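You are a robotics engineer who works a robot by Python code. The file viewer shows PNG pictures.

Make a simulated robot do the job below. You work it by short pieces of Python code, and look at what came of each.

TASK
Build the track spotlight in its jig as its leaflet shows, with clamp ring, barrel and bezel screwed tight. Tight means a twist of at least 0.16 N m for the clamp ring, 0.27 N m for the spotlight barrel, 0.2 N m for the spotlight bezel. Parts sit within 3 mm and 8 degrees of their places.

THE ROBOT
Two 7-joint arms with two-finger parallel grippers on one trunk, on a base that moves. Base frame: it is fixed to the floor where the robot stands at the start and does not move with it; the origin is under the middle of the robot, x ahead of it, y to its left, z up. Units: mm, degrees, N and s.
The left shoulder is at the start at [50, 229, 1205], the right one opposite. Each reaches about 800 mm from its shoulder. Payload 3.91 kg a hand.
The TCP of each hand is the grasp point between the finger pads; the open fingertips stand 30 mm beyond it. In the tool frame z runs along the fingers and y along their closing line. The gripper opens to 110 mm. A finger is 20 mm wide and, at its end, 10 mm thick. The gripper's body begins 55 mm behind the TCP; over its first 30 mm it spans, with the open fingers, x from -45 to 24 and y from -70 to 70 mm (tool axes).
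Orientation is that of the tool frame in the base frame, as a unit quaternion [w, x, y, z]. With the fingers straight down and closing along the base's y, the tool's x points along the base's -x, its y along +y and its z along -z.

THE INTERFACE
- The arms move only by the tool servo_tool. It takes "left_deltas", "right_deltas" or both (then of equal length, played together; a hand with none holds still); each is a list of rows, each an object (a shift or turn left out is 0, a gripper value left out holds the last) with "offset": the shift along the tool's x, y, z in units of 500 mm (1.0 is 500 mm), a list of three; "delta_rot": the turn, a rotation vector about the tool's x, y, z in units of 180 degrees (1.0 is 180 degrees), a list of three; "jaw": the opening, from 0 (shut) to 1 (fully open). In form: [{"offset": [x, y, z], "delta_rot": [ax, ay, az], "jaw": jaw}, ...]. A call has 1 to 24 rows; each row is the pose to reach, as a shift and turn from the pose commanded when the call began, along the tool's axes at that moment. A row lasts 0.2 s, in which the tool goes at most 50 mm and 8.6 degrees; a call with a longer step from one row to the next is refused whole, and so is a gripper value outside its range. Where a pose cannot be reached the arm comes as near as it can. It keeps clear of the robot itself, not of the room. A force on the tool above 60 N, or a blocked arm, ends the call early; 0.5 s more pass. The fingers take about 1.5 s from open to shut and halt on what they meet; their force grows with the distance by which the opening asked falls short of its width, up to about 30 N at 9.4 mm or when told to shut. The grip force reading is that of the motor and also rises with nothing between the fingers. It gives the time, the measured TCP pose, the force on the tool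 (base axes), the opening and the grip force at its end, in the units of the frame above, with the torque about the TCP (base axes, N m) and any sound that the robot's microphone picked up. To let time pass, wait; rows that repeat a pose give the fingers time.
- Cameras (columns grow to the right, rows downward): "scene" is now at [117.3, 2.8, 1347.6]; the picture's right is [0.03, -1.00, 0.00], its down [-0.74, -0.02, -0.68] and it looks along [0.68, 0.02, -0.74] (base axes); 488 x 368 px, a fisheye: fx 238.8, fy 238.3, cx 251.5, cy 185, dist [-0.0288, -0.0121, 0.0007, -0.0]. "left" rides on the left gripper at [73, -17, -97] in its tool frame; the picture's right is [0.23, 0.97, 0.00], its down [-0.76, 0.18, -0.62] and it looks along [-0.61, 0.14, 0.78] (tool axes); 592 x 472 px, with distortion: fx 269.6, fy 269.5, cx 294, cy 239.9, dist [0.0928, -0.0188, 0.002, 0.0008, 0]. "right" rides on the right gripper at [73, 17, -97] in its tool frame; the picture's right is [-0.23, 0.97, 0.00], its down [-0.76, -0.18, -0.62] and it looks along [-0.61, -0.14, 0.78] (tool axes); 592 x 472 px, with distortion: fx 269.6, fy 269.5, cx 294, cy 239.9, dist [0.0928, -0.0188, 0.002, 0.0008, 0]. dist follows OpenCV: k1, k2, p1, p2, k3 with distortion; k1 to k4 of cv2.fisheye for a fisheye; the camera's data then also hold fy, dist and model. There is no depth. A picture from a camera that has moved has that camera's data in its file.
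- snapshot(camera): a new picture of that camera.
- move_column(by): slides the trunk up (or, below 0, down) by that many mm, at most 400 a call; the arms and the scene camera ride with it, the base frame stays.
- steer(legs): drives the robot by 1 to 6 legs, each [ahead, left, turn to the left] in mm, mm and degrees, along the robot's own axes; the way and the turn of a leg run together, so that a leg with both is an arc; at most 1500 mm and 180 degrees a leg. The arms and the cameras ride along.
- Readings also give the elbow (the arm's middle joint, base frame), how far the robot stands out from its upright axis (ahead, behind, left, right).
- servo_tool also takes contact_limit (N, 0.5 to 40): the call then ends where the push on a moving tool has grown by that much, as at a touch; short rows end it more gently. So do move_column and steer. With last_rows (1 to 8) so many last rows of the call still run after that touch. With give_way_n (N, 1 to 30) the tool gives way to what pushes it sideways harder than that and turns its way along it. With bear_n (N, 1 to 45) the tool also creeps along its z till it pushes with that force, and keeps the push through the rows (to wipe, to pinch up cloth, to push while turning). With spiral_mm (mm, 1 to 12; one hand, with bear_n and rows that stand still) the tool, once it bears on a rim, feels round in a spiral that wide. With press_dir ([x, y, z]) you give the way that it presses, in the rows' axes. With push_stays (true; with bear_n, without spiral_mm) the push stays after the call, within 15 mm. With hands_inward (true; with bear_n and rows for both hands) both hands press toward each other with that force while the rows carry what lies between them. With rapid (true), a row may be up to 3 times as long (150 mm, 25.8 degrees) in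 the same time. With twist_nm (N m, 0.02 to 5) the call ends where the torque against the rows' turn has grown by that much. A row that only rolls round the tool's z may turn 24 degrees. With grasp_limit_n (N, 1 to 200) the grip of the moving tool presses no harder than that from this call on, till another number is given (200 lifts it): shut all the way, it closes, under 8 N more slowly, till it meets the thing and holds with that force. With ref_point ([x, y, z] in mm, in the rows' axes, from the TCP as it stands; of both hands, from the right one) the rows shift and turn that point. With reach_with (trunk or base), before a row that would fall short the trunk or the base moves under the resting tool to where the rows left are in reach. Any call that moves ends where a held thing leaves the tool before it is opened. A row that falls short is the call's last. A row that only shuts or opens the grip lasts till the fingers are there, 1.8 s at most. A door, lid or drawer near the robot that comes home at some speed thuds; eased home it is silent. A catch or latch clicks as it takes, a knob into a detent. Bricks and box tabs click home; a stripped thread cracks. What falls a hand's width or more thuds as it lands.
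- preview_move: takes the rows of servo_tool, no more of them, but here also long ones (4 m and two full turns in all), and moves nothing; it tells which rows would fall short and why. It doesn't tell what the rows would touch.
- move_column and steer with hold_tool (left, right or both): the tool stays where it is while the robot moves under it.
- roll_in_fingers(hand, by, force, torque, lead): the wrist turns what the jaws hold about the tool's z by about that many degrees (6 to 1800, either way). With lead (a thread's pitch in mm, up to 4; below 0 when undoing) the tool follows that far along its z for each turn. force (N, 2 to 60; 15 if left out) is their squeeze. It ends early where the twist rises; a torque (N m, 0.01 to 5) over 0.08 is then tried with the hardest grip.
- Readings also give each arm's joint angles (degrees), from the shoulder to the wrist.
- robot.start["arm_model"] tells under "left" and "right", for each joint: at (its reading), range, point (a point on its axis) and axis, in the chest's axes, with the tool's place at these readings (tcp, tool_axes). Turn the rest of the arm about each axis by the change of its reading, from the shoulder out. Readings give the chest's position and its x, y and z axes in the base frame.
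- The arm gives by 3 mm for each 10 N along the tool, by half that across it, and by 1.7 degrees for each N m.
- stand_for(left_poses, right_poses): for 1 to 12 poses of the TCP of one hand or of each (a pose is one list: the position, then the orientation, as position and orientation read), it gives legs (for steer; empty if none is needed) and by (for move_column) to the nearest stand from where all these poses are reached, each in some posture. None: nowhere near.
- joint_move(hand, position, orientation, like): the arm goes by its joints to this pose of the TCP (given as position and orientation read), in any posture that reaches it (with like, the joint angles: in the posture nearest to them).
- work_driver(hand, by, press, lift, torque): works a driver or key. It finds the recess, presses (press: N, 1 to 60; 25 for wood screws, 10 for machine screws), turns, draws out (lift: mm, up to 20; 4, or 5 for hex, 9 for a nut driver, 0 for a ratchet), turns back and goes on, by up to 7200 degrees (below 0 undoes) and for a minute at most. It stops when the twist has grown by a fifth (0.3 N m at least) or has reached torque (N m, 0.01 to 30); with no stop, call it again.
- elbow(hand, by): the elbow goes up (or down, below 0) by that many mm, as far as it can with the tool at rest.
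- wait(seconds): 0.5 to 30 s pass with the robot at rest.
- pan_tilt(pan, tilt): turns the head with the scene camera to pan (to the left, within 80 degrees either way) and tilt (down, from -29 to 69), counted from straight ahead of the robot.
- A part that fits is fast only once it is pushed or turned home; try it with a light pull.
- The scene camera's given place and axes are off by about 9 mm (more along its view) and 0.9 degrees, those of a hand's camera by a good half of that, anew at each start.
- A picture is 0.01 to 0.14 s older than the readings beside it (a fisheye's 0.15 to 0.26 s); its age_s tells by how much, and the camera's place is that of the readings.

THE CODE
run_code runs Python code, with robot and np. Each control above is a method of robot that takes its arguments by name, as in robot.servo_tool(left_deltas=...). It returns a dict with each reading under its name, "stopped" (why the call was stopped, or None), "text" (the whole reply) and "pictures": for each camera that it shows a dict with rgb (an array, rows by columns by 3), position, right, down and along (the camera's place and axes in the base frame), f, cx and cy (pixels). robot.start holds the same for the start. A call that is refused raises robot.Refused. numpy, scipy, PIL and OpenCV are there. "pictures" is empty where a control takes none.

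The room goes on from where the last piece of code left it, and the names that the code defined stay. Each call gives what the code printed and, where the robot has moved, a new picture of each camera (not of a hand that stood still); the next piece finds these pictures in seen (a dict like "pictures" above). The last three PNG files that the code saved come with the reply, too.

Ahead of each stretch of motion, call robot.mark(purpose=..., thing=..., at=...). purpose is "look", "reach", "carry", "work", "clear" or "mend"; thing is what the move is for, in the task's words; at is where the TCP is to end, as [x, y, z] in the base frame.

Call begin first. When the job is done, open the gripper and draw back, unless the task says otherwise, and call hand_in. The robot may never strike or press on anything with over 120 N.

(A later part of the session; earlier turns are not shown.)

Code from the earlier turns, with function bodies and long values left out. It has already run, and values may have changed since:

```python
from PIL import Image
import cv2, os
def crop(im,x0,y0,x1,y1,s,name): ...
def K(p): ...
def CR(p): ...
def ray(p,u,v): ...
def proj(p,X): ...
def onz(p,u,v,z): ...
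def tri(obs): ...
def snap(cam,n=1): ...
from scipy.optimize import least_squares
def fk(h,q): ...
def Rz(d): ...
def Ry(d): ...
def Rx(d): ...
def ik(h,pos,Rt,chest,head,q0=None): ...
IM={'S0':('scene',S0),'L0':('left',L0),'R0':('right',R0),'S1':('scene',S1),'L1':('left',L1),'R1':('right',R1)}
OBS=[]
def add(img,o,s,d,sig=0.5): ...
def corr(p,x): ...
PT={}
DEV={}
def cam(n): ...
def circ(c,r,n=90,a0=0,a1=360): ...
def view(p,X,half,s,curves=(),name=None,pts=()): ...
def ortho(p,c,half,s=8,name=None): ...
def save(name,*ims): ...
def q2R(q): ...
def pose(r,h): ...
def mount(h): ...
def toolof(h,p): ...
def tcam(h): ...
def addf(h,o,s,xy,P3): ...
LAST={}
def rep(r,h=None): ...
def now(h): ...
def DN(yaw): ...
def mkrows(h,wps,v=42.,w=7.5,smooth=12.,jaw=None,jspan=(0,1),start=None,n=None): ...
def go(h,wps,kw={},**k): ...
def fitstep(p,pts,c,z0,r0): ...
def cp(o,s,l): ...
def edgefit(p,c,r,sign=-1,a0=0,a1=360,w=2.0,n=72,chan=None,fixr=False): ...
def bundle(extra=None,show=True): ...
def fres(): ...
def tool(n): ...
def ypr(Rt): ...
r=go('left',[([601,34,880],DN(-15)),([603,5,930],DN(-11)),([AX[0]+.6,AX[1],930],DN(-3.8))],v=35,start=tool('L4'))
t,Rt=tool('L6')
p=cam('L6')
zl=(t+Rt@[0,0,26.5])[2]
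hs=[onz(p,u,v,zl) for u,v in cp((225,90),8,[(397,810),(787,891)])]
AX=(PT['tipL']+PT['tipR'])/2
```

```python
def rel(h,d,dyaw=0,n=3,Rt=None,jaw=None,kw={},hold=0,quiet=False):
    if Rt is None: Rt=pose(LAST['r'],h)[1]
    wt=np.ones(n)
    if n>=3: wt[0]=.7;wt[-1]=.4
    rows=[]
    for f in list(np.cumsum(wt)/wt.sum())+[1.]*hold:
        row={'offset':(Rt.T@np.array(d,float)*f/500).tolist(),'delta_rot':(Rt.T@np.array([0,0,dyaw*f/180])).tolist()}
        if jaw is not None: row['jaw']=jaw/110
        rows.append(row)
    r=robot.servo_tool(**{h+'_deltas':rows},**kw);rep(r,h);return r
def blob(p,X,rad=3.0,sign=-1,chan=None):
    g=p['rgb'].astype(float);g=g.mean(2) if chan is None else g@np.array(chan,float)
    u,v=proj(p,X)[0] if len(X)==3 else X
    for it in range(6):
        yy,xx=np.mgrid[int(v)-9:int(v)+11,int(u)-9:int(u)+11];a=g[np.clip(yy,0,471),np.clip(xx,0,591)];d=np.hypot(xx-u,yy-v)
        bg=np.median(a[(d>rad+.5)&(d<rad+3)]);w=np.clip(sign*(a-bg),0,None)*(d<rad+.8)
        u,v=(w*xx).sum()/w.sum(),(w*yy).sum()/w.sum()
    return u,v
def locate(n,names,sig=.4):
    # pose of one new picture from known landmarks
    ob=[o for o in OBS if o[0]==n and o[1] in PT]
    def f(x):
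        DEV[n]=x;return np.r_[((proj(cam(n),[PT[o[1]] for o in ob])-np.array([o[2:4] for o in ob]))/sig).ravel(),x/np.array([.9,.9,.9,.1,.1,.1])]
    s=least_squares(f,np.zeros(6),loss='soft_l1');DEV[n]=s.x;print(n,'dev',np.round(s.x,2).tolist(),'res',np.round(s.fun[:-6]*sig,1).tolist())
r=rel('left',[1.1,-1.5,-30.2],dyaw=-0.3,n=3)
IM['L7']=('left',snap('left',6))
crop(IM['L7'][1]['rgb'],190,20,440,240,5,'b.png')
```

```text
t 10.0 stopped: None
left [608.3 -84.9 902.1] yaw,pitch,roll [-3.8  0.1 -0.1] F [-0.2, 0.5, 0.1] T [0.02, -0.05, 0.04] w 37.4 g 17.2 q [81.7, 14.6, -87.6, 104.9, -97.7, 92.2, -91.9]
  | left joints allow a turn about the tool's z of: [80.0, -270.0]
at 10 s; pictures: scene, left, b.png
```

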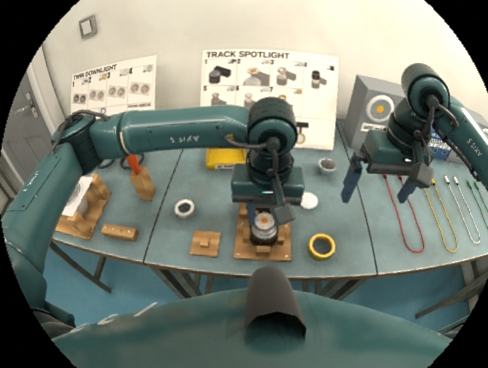

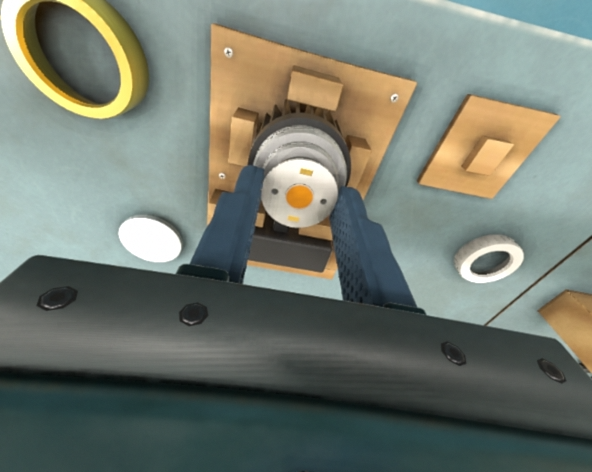

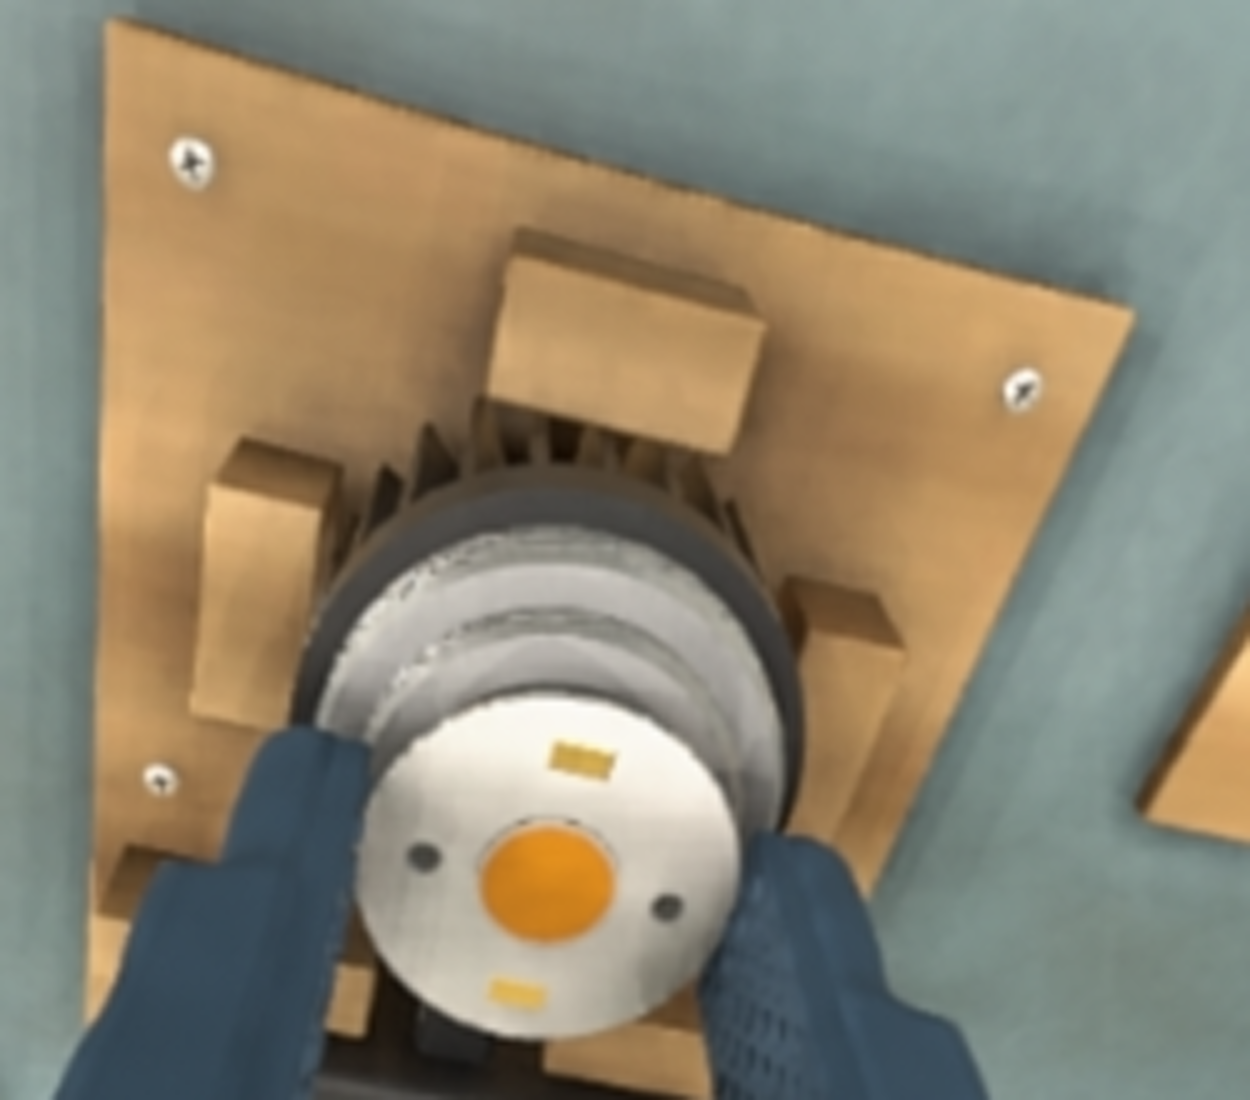

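```python
add('L7',(190,20),5,dict(sA=(191,162),sB=(1022,389),sC=(160,780),jA=(107,20),jB=(1136,314),kA=(510,253),kB=(768,324),kC=(728,454),kD=(806,626),kE=(904,651),tC=(1146,817)),0.4)
bundle(fres,False)
t,Rt=tool('L7');p=cam('L7');print(t,ypr(Rt))
zl=(t+Rt@[0,0,26.5])[2]
hs=[onz(p,*blob(p,uv),zl) for uv in cp((190,20),5,[(424,858),(666,908)])]
AX=(PT['tipL']+PT['tipR'])/2
print('holes',np.round(hs,2).tolist(),np.degrees(np.arctan2(*(hs[1]-hs[0])[:2])));print('tips',PT['tipR'],PT['tipL'],AX,(hs[0]+hs[1])/2)
for n in ['L6','L7']:
    print(n,edgefit(cam(n),[*AX[:2],859.5],24.5,a0=110,a1=260,w=1.2)[:3],edgefit(cam(n),[*AX[:2],851],25.5,a0=100,a1=270,w=1.5)[:3])
```

```text
cost 70.28743981873917
scene [-2.16, 6.75, 3.31, -0.71, 0.01, -0.36]
left [-1.2, 2.56, 8.9, -0.07, -0.39, -0.34]
right [4.39, 0.13, -8.06, -0.34, 0.51, -0.52]
[607.  -85.2 900.9] [-3.9 -0.1 -0.1]
holes [[605.39, -97.72, 874.36], [606.99, -72.74, 874.36]] 3.666465873105505
tips [604.  -97.9 871.5] [605.7 -73.  871.5] [604.9 -85.4 871.5] [606.2 -85.2 874.4]
L6 (array([606.6, -85.5, 859.5]), np.float64(26.24), 0.21) (array([605.6, -85.4, 851. ]), np.float64(25.91), 0.08)
L7 (array([606.8, -85.7, 859.5]), np.float64(26.59), 0.31) (array([605.3, -85.4, 851. ]), np.float64(25.76), 0.15)
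at 10 s; pictures: none, as the robot has not moved
```

```python
def rows_w(Rt,ds,jaw=None):
    out=[]
    for d in ds:
        row={'offset':(Rt.T@np.array(d[:3],float)/500).tolist()}
        if len(d)>3: row['delta_rot']=(Rt.T@np.array([0,0,d[3]/180])).tolist()
        if jaw is not None: row['jaw']=jaw/110
        out.append(row)
    return out
r=robot.servo_tool(left_deltas=rows_w(Rt,[(-1.3,-.2,0),(-1.3,-.2,-.7),(-1.3,-.2,-2),(-1.3,-.2,-3.3),(-1.3,-.2,-4.3)]),contact_limit=3);rep(r,'left')
def auto(n,names,rad=2.0):
    p=cam(n)
    for k in names:
        u,v=proj(p,PT[k])[0]
        sc=p['f']/np.linalg.norm(PT[k]-p['position'])
        g=p['rgb'].astype(float);b=g[...,2]-0.55*g[...,0]
        for it in range(5):
            yy,xx=np.mgrid[int(v)-10:int(v)+12,int(u)-10:int(u)+12];a=b[np.clip(yy,0,471),np.clip(xx,0,591)];d=np.hypot(xx-u,yy-v)
            w=np.clip((a-8)/25,0,1)*(d<3.2*sc+3.5);u,v=(w*xx).sum()/w.sum(),(w*yy).sum()/w.sum()
        OBS.append((n,k,u,v,.4))
IM['L8']=('left',snap('left',6))
crop(IM['L8'][1]['rgb'],190,20,440,240,5,'b.png')
crop(IM['L8'][1]['rgb'],250,130,350,235,11,'a.png')
```

```text
t 11.2 stopped: None
left [605.6 -85.5 898. ] yaw,pitch,roll [-3.8  0.  -0.1] F [0.4, 1.0, -0.2] T [0.0, 0.03, 0.02] w 37.4 g 16.6 q [81.3, 14.6, -88.0, 105.0, -98.2, 91.8, -91.7]
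  | left joints allow a turn about the tool's z of: [80.0, -270.0]
at 11 s; pictures: scene, left, b.png, a.png
```

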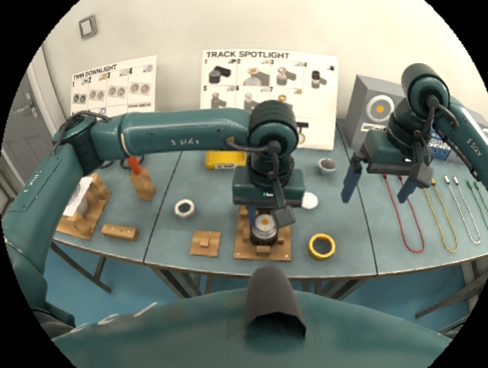

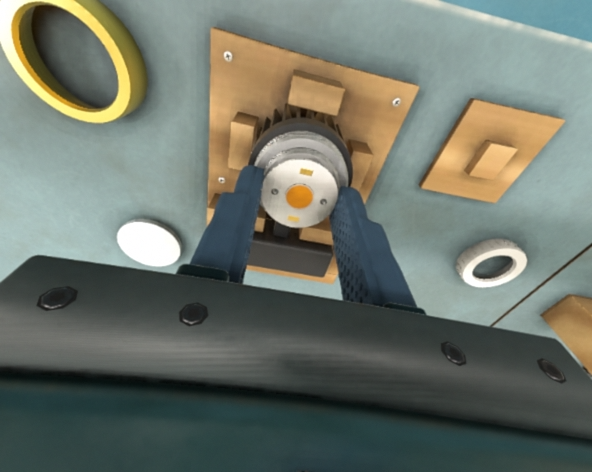

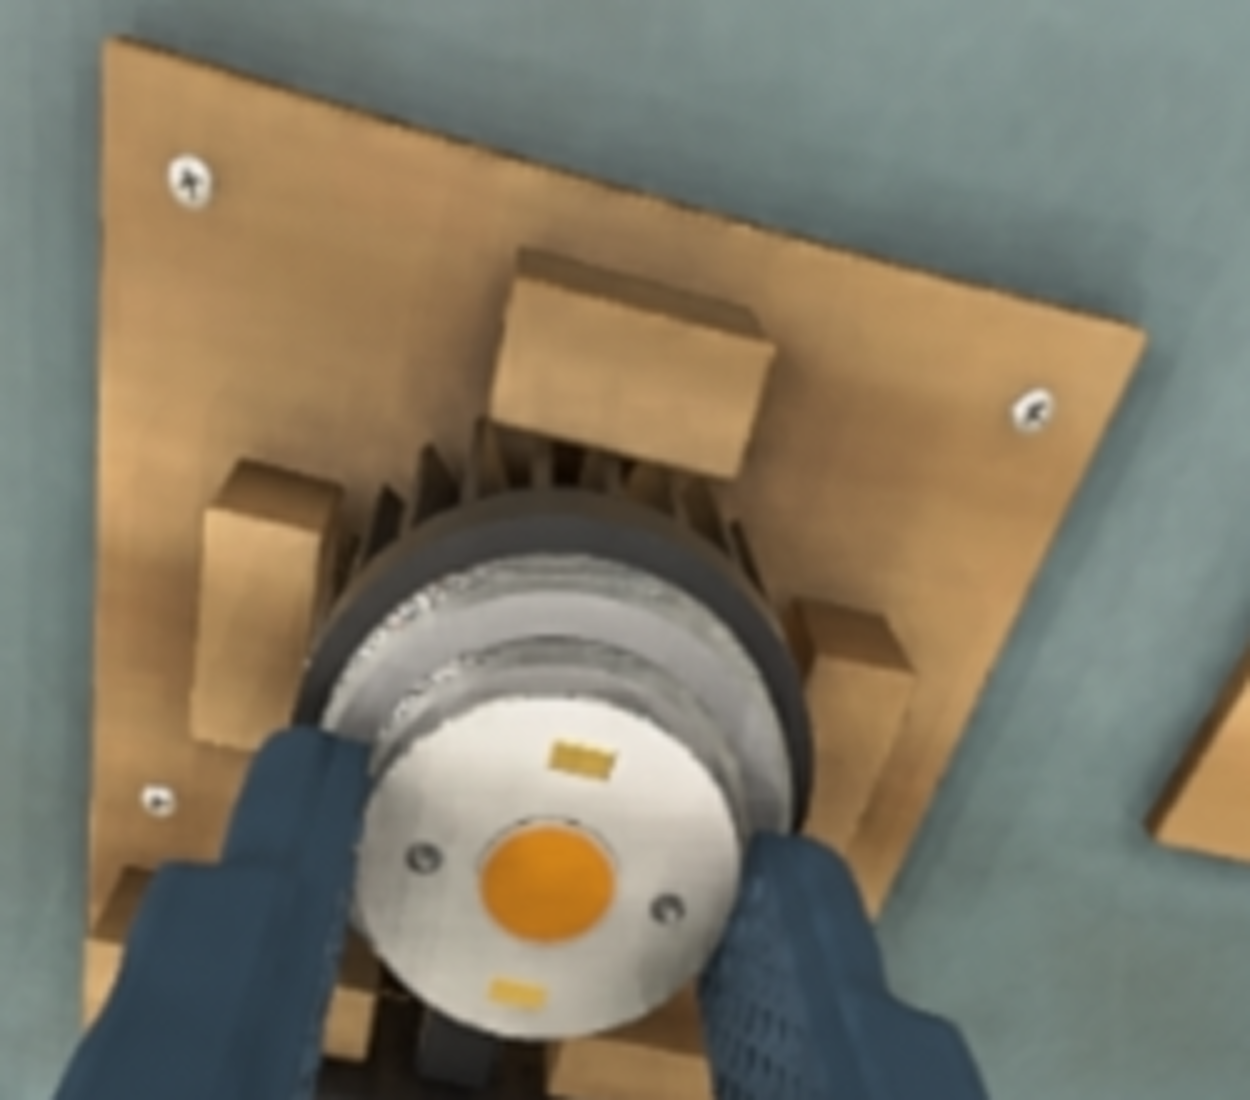

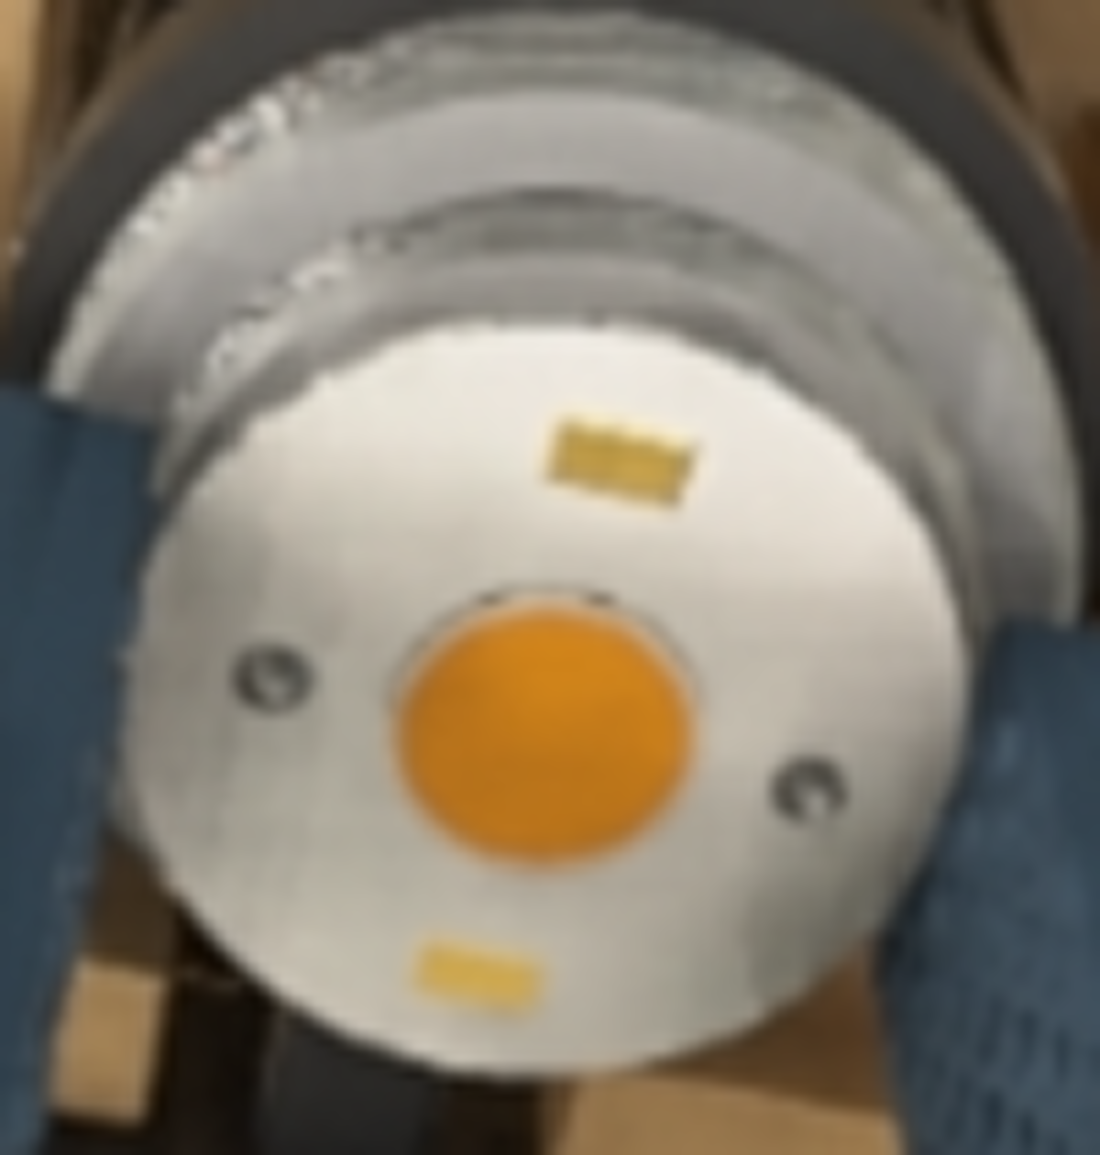

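```python
r=robot.servo_tool(left_deltas=rows_w(Rt,[(0,0,-1.2*k) for k in range(1,6)]),contact_limit=3);rep(r,'left')
IM['L9']=('left',snap('left',6))
crop(IM['L9'][1]['rgb'],250,130,350,235,11,'a.png')
for n in ['L8','L9']:
    auto(n,['sA','sB','sC']);locate(n,None);print(tool(n)[0])
```

```text
t 12.3 stopped: stopped in row 3 (left hand): the force on the tool changed by as much as was asked; the commanded pose now lies on the row's line, as far along as the tool got
left [606.9 -85.7 896.5] yaw,pitch,roll [-3.8  0.  -0.1] F [-0.1, 0.1, 0.4] T [0.02, -0.02, 0.04] w 37.4 g 17.3 q [81.2, 14.6, -88.1, 104.9, -98.4, 91.7, -91.8]
  | left joints allow a turn about the tool's z of: [80.0, -270.0]
  | stopped in row 3 (left hand): the force on the tool changed by as much as was asked; the commanded pose now lies on the row's line, as far along as the tool got
L8 dev [0.99, 0.67, -1.1, -0.01, 0.02, 0.02] res [-0.0, -0.1, 0.1, 0.1, -0.0, 0.1]
[605.9 -85.7 896.7]
L9 dev [0.92, -0.1, 0.45, -0.01, 0.03, -0.0] res [0.1, -0.0, -0.1, -0.0, 0.1, 0.1]
[606.1 -85.7 895.9]
at 12 s; pictures: scene, a.png
```

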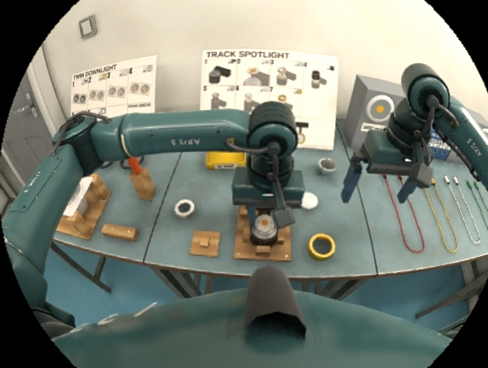

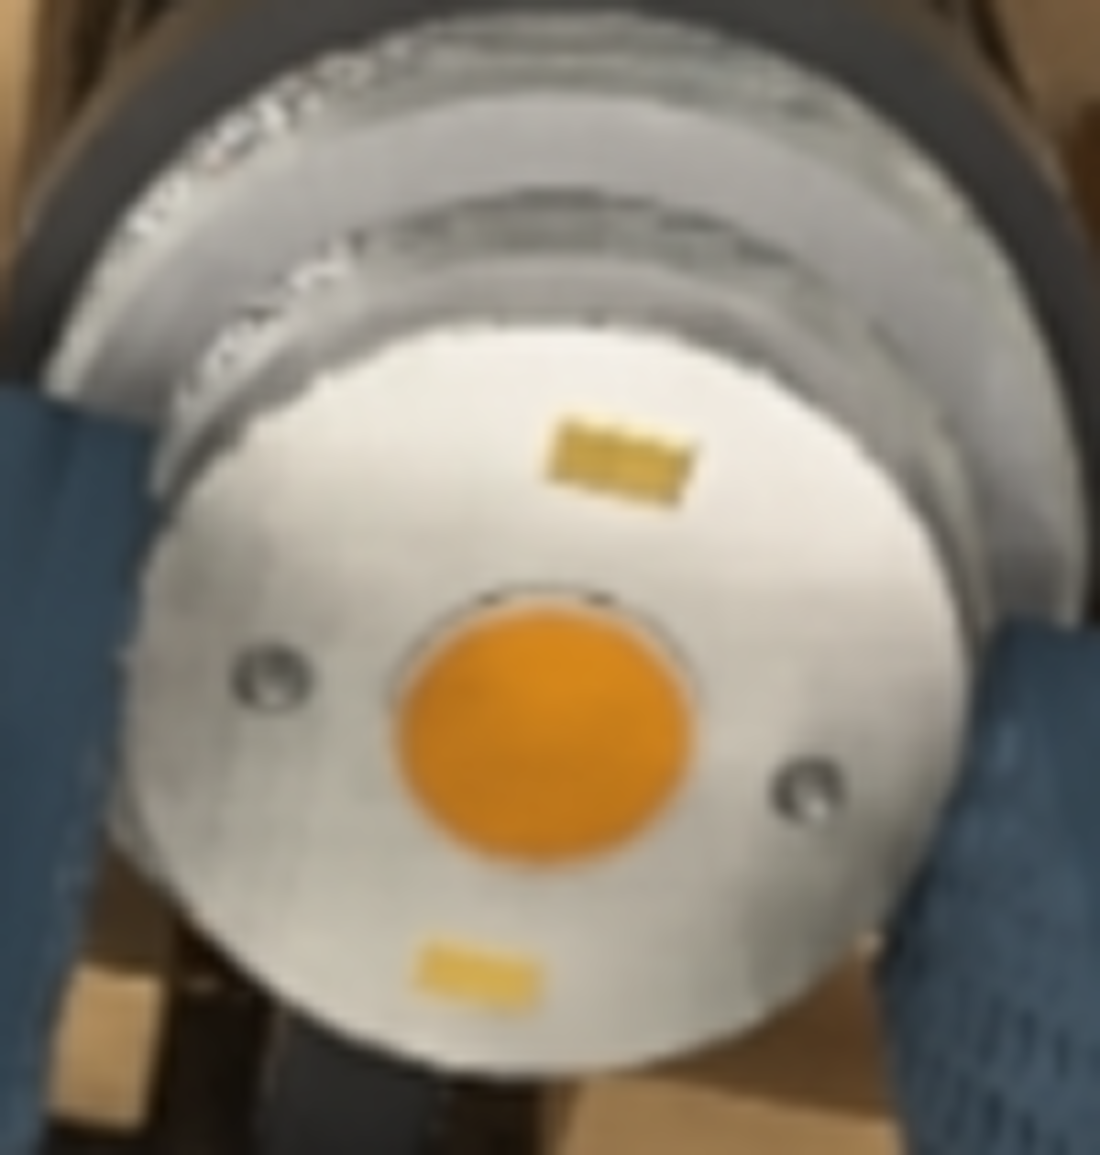

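```python
IM['S3']=('scene',snap('scene',4))
print('holder',onz(cam('S2'),145,197,799),onz(cam('L7'),545,312,799),onz(cam('L6'),520,290,799))
c=PT['ring']
for n in ['L2','L6','L7','L9']: print(n,edgefit(cam(n),c,15.5,1)[:3])
save('a.png',*[view(cam(n),c,42,8,[circ(c,15.5),circ(c,24.2),circ([c[0],c[1],799],24.2)]) for n in ['L6','L9']])
save('b.png',*[view(cam(n),c,42,8) for n in ['L6','L9']])
```

```text
holder [719.4 223.1 799. ] [744.6 204.7 799. ] [744.3 202.8 799. ]
L2 (array([682.5, 101. , 808. ]), np.float64(15.3), 0.21)
L6 (array([682.1, 100.5, 808. ]), np.float64(14.8), 0.39)
L7 (array([682.4, 100.7, 808. ]), np.float64(14.69), 0.4)
L9 (array([682.6, 100.8, 808. ]), np.float64(14.66), 0.41)
at 12 s; pictures: a.png, b.png
```

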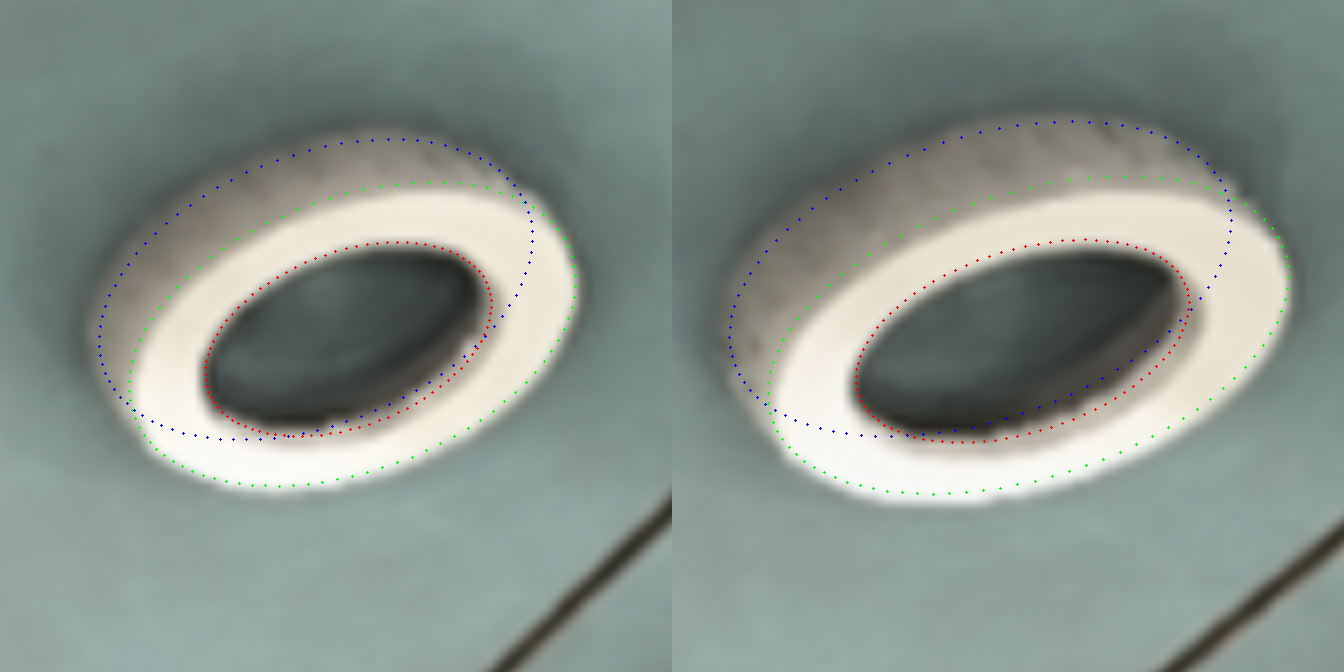

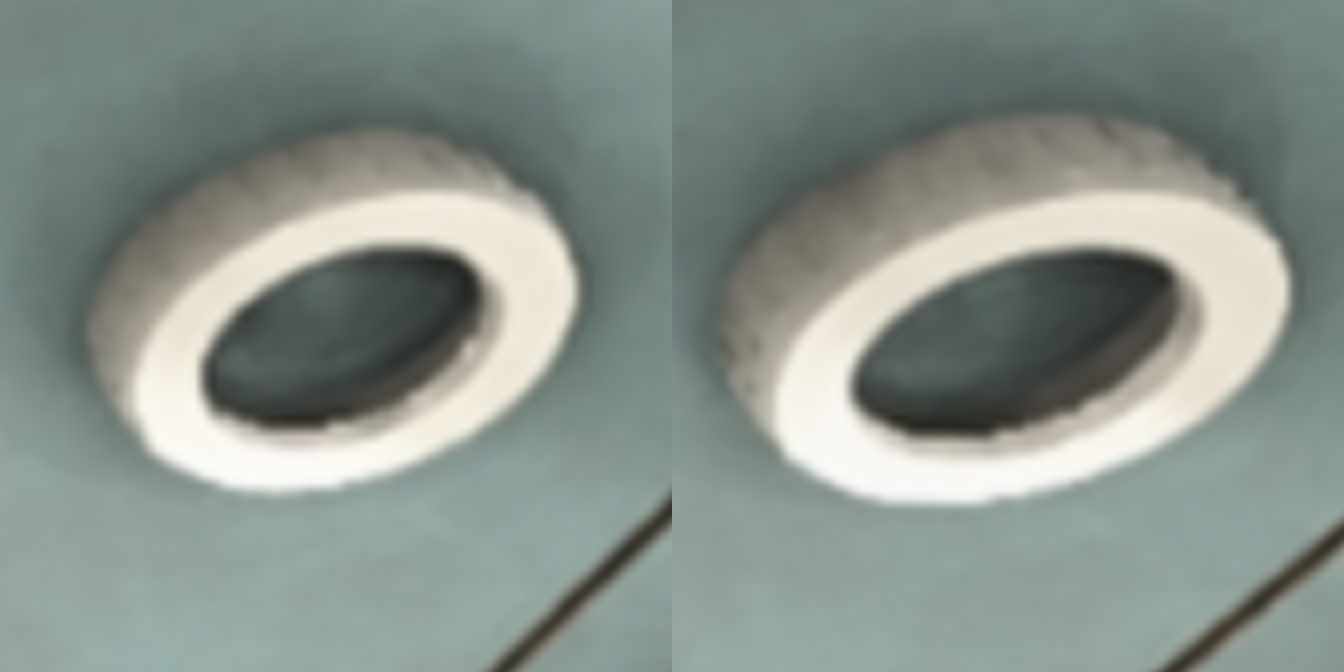

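```python
robot.mark(purpose="clear",thing="LED board",at=[606,-85.7,925])
r=robot.servo_tool(left_deltas=[{'jaw':48/110}]);rep(r,'left')
IM['L10']=('left',snap('left',4))
crop(IM['L10'][1]['rgb'],250,130,350,235,8,'a.png')
robot.mark(purpose="reach",thing="clamp ring",at=[682.5,101,862])
r=go('left',[([606,-85.7,935],DN(-2)),([665,60,925],DN(28)),([682.5,101,890],DN(38)),([682.5,101,860],DN(40))],jaw=62,jspan=(.15,1),start=tool('L9'),v=40)
IM['L11']=('left',snap('left',6))
crop(IM['L11'][1]['rgb'],225,100,375,250,8,'b.png')
```

```text
t 12.8 stopped: None
left [606.9 -85.6 896.5] yaw,pitch,roll [-3.8  0.  -0.1] F [0.1, -0.3, 0.6] T [-0.02, -0.03, 0.0] w 48.4 g 0.1 q [81.2, 14.6, -88.1, 104.9, -98.4, 91.7, -91.8]
  | left joints allow a turn about the tool's z of: [80.0, -270.0]
9 rows; preview: every row is in reach
t 15.1 stopped: None
left [680.4 102.2 859.8] yaw,pitch,roll [40.1  0.2 -0.1] F [0.2, -0.7, -0.4] T [0.0, -0.01, 0.02] w 62.1 g 0.0 q [75.8, 44.1, -85.8, 105.4, -101.1, 87.4, -76.6]
  | left joints allow a turn about the tool's z of: [90.0, -250.0]
at 15 s; pictures: scene, left, a.png, b.png
```

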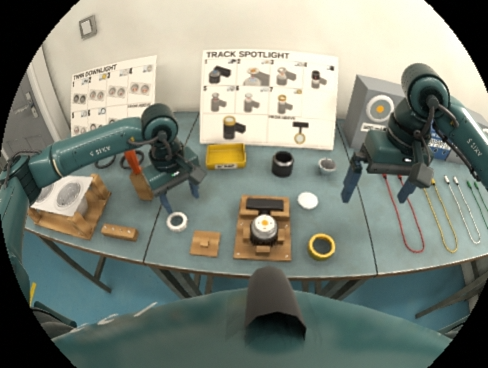

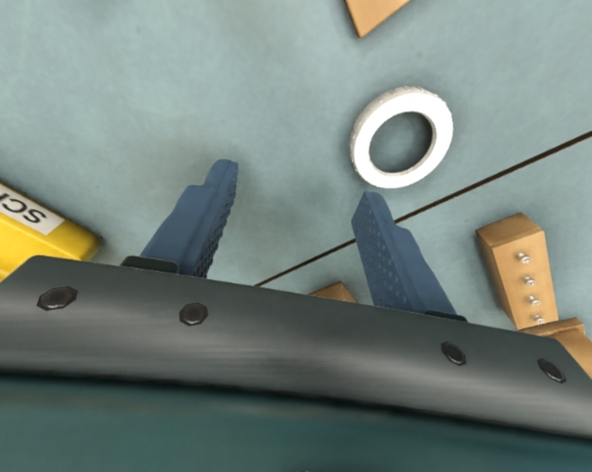

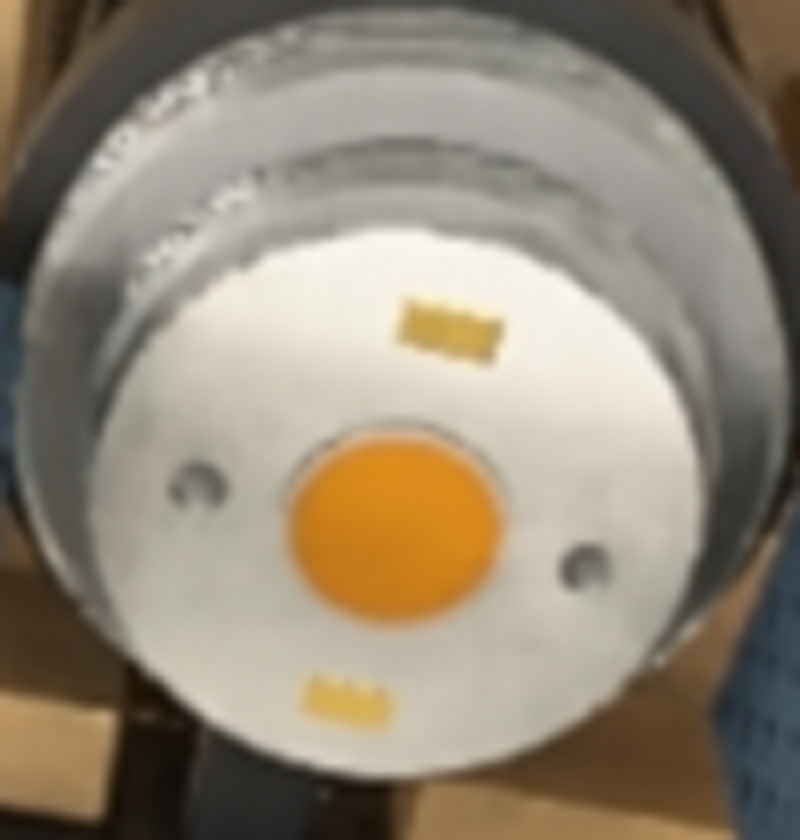

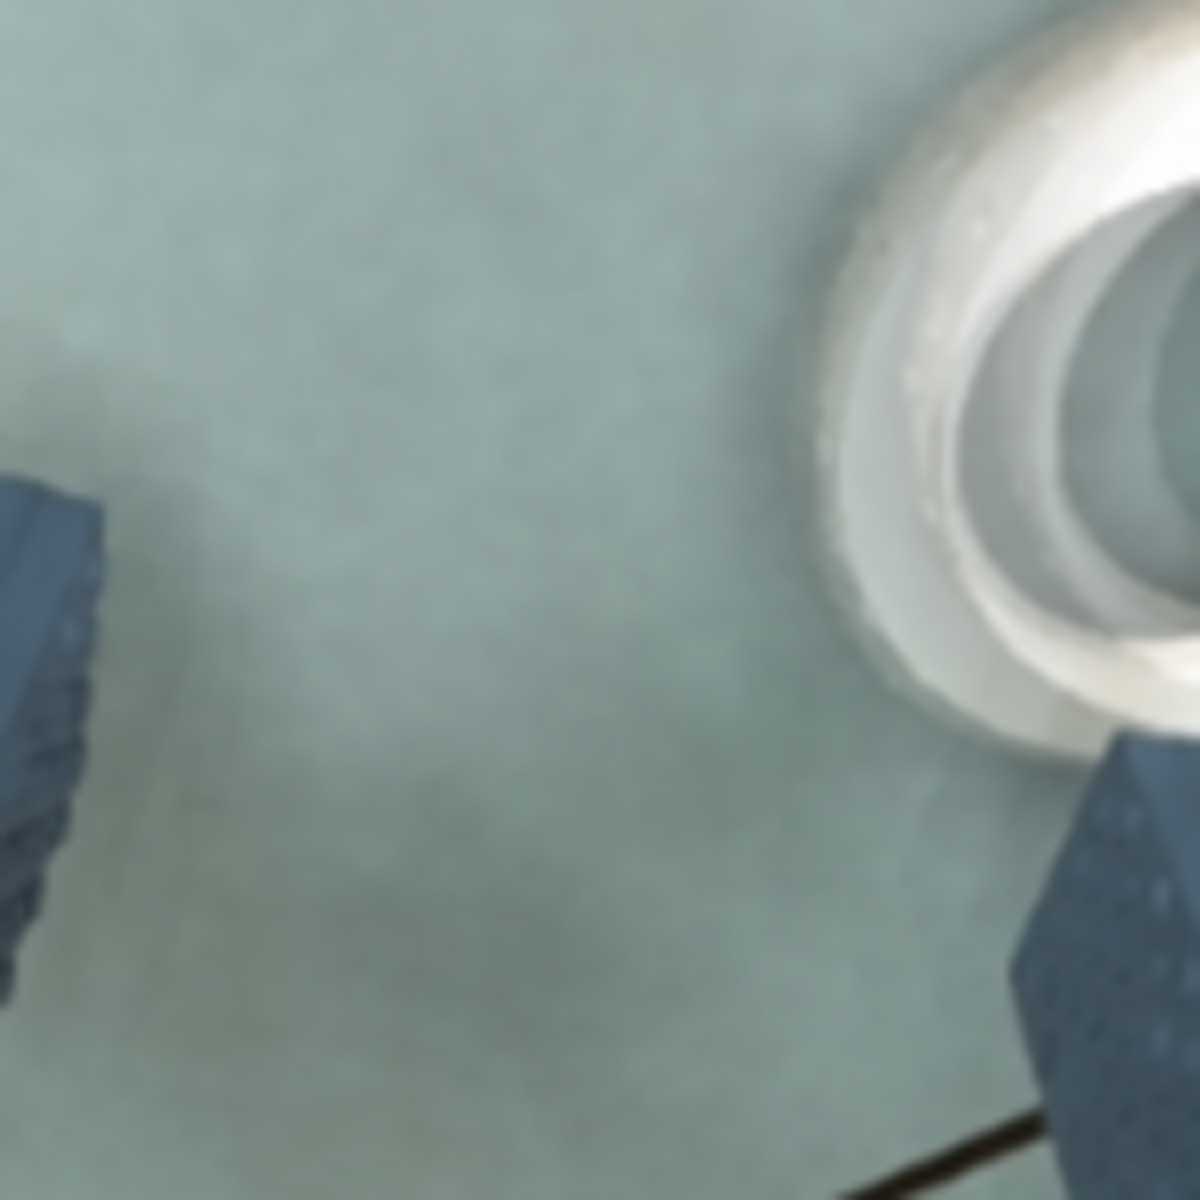

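```python
a=snap('left',1);b=snap('left',1);print(np.abs(a['rgb'].astype(int)-b['rgb']).max(),a['age_s'])
IM['L11']=('left',snap('left',6));IM['S4']=('scene',snap('scene',4))
crop(IM['L11'][1]['rgb'],330,65,480,215,7,'a.png')
A=IM['S3'][1]['rgb'][130:280,90:360];B=IM['S4'][1]['rgb'][130:280,90:360]
Image.fromarray(cv2.resize(np.vstack([A,B]),None,fx=4,fy=4,interpolation=cv2.INTER_CUBIC)).save('b.png')
p=cam('L11');c=onz(p,401,141,810);print(c,edgefit(p,c,15.3,1)[:3],edgefit(p,c,24,-1)[:3])
```

```text
6 0.045
[627.5 115.1 810. ] (array([627. , 115.8, 810. ]), np.float64(15.23), 0.88) (array([628.4, 114.4, 810. ]), np.float64(25.01), 0.84)
at 15 s; pictures: a.png, b.png
```

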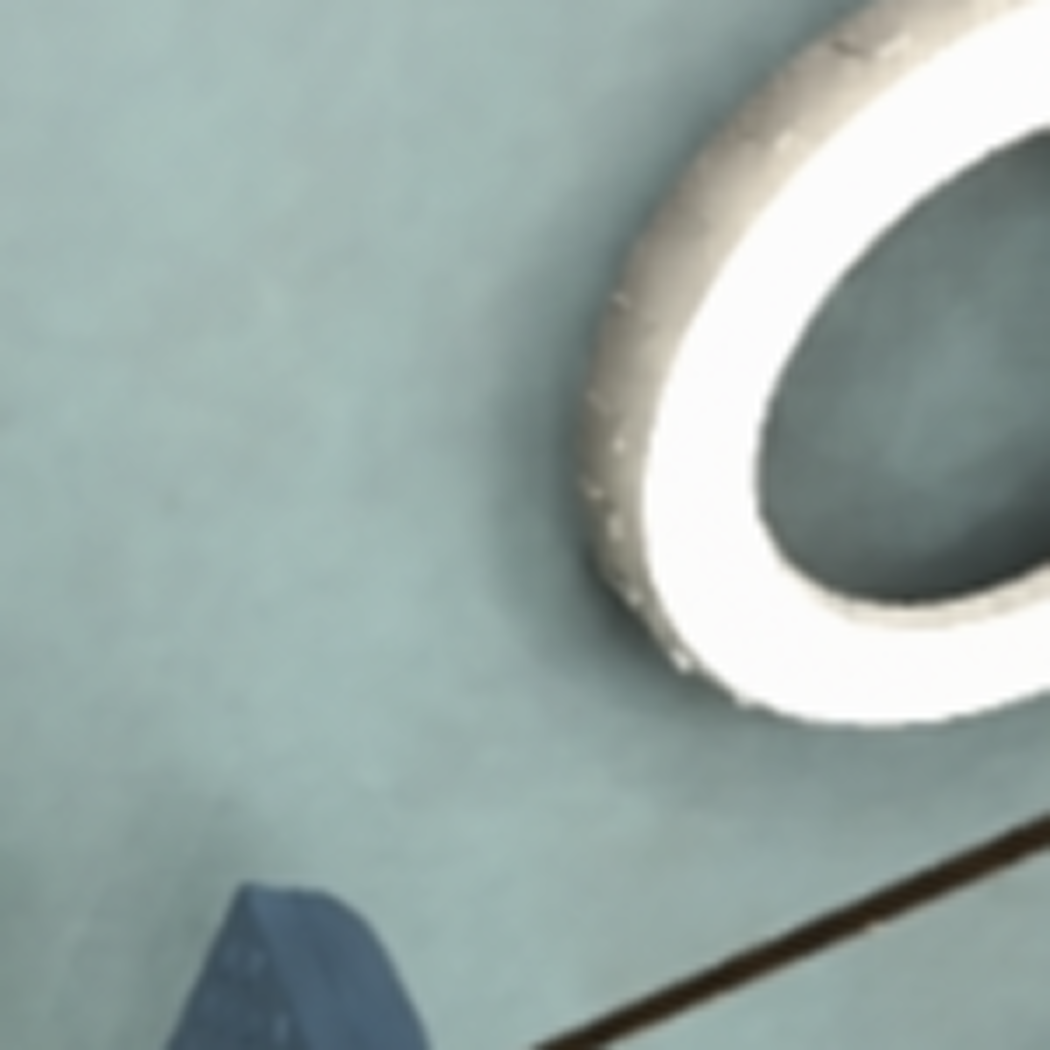

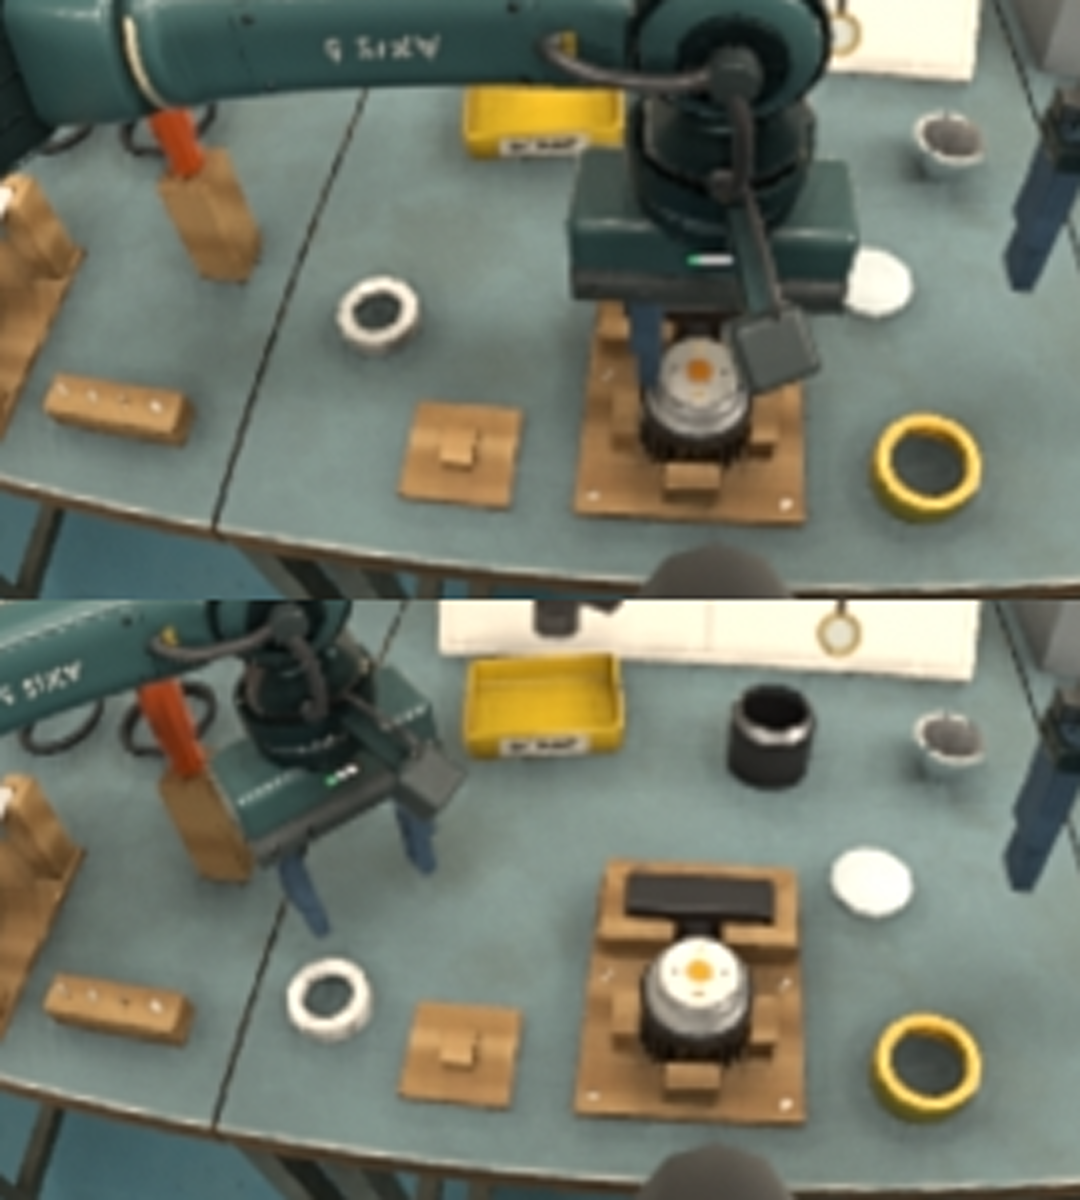

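```python
p=cam('L11');c=onz(p,468,117,810);print(c)
c1=edgefit(p,c,24,-1,w=3);print(c1[:3],edgefit(p,c1[0],15.3,1)[:3])
print(onz(cam('S4'),90+329/4,130+(993-600)/4,810))
view(p,c1[0],70,7,[circ(c1[0],15.3),circ(c1[0],c1[1]),circ([*c1[0][:2],798],24.2)],'a.png')
print(tool('L11')[0],ypr(tool('L11')[1]))
```

```text
[598.8 123.5 810. ]
(array([596.5, 127. , 810. ]), np.float64(23.78), 0.1) (array([597.2, 125.8, 810. ]), np.float64(15.14), 0.2)
[621.6 120.1 810. ]
a.png origin (405, 49) scale 7
[680.9 100.  858.8] [40.1  0.3  0. ]
at 15 s; pictures: a.png
```

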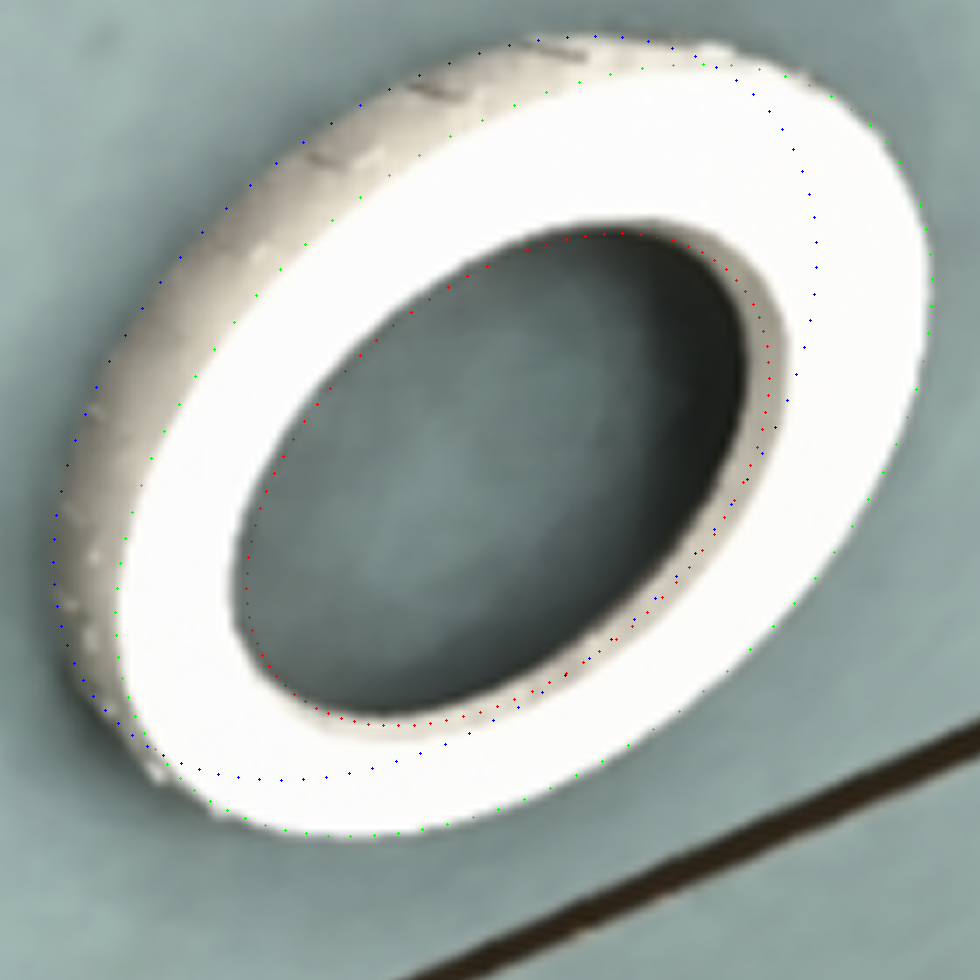

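```python
r=robot.wait(seconds=0.5);rep(r,'left')
IM['L11']=('left',snap('left',6));IM['S4']=('scene',snap('scene',4))
p=cam('L11');Image.fromarray(p['rgb']).save('b.png')
view(cam('S4'),[596,127,810],40,8,[circ([596.5,127,810],24)],'a.png')
```

```text
t 15.9 stopped: None
left [680.3 102.1 860.3] yaw,pitch,roll [40.   0.2 -0.1] F [0.3, -0.4, 0.5] T [0.0, 0.01, -0.04] w 62.1 g 0.1 q [75.8, 44.1, -85.8, 105.5, -101.1, 87.4, -76.6]
a.png origin (127, 197) scale 8
at 16 s; pictures: scene, b.png, a.png
```

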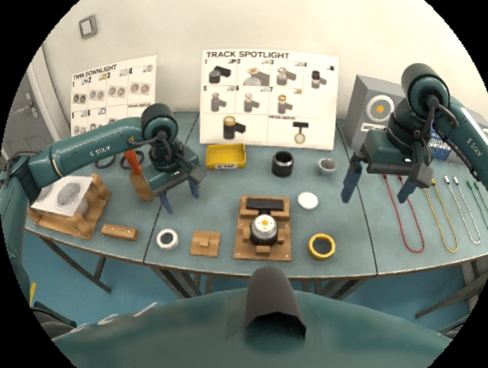

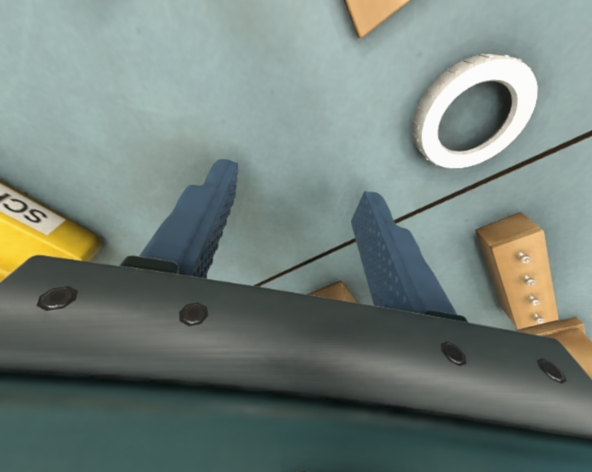

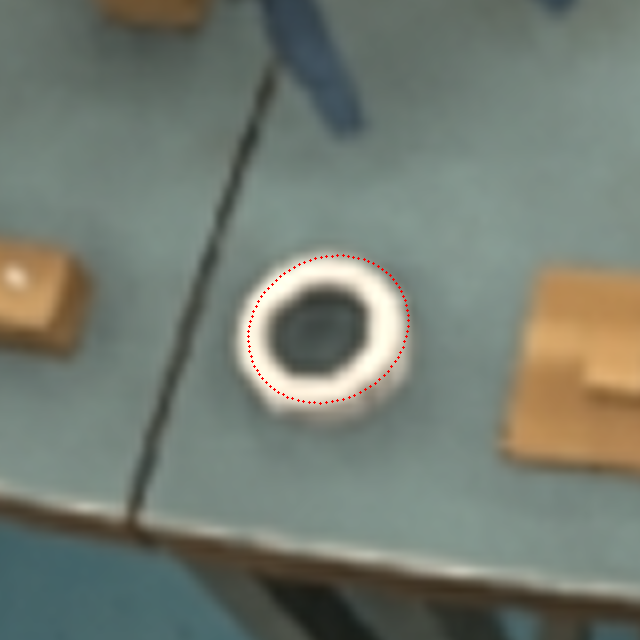

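```python
robot.mark(purpose="reach",thing="clamp ring",at=[596.5,127,830])
t0=(tool('L11')[0]+pose(r,'left')[0])/2
r=go('left',[([600,126,858],DN(40)),([596.5,127,846],DN(40))],start=(t0,DN(40)),v=35,smooth=8)
IM['L12']=('left',snap('left',6));p=cam('L12');t,Rt=tool('L12');print(t,ypr(Rt))
c1=edgefit(p,[596.5,127,810],24,-1,w=3,a0=(-20,160),a1=(80,280));print(c1[:3])
view(p,c1[0],75,8,[circ(c1[0],16),circ(c1[0],c1[1]),circ([*c1[0][:2],798],24.2)],'a.png')
```

```text
4 rows; preview: every row is in reach
t 17.1 stopped: None
left [597.6 128.9 847.8] yaw,pitch,roll [40.1  0.3  0. ] F [-0.9, -0.5, 0.3] T [0.01, 0.0, 0.0] w 62.1 g 0.1 q [71.7, 55.5, -87.2, 124.6, -105.3, 85.8, -68.5]
  | left joints allow a turn about the tool's z of: [100.0, -240.0]
[597.3 127.  847.5] [40.   0.3  0. ]
(array([595.8, 128.3, 810. ]), np.float64(23.92), 0.17)
a.png origin (226, 112) scale 8
at 17 s; pictures: scene, left, a.png
```

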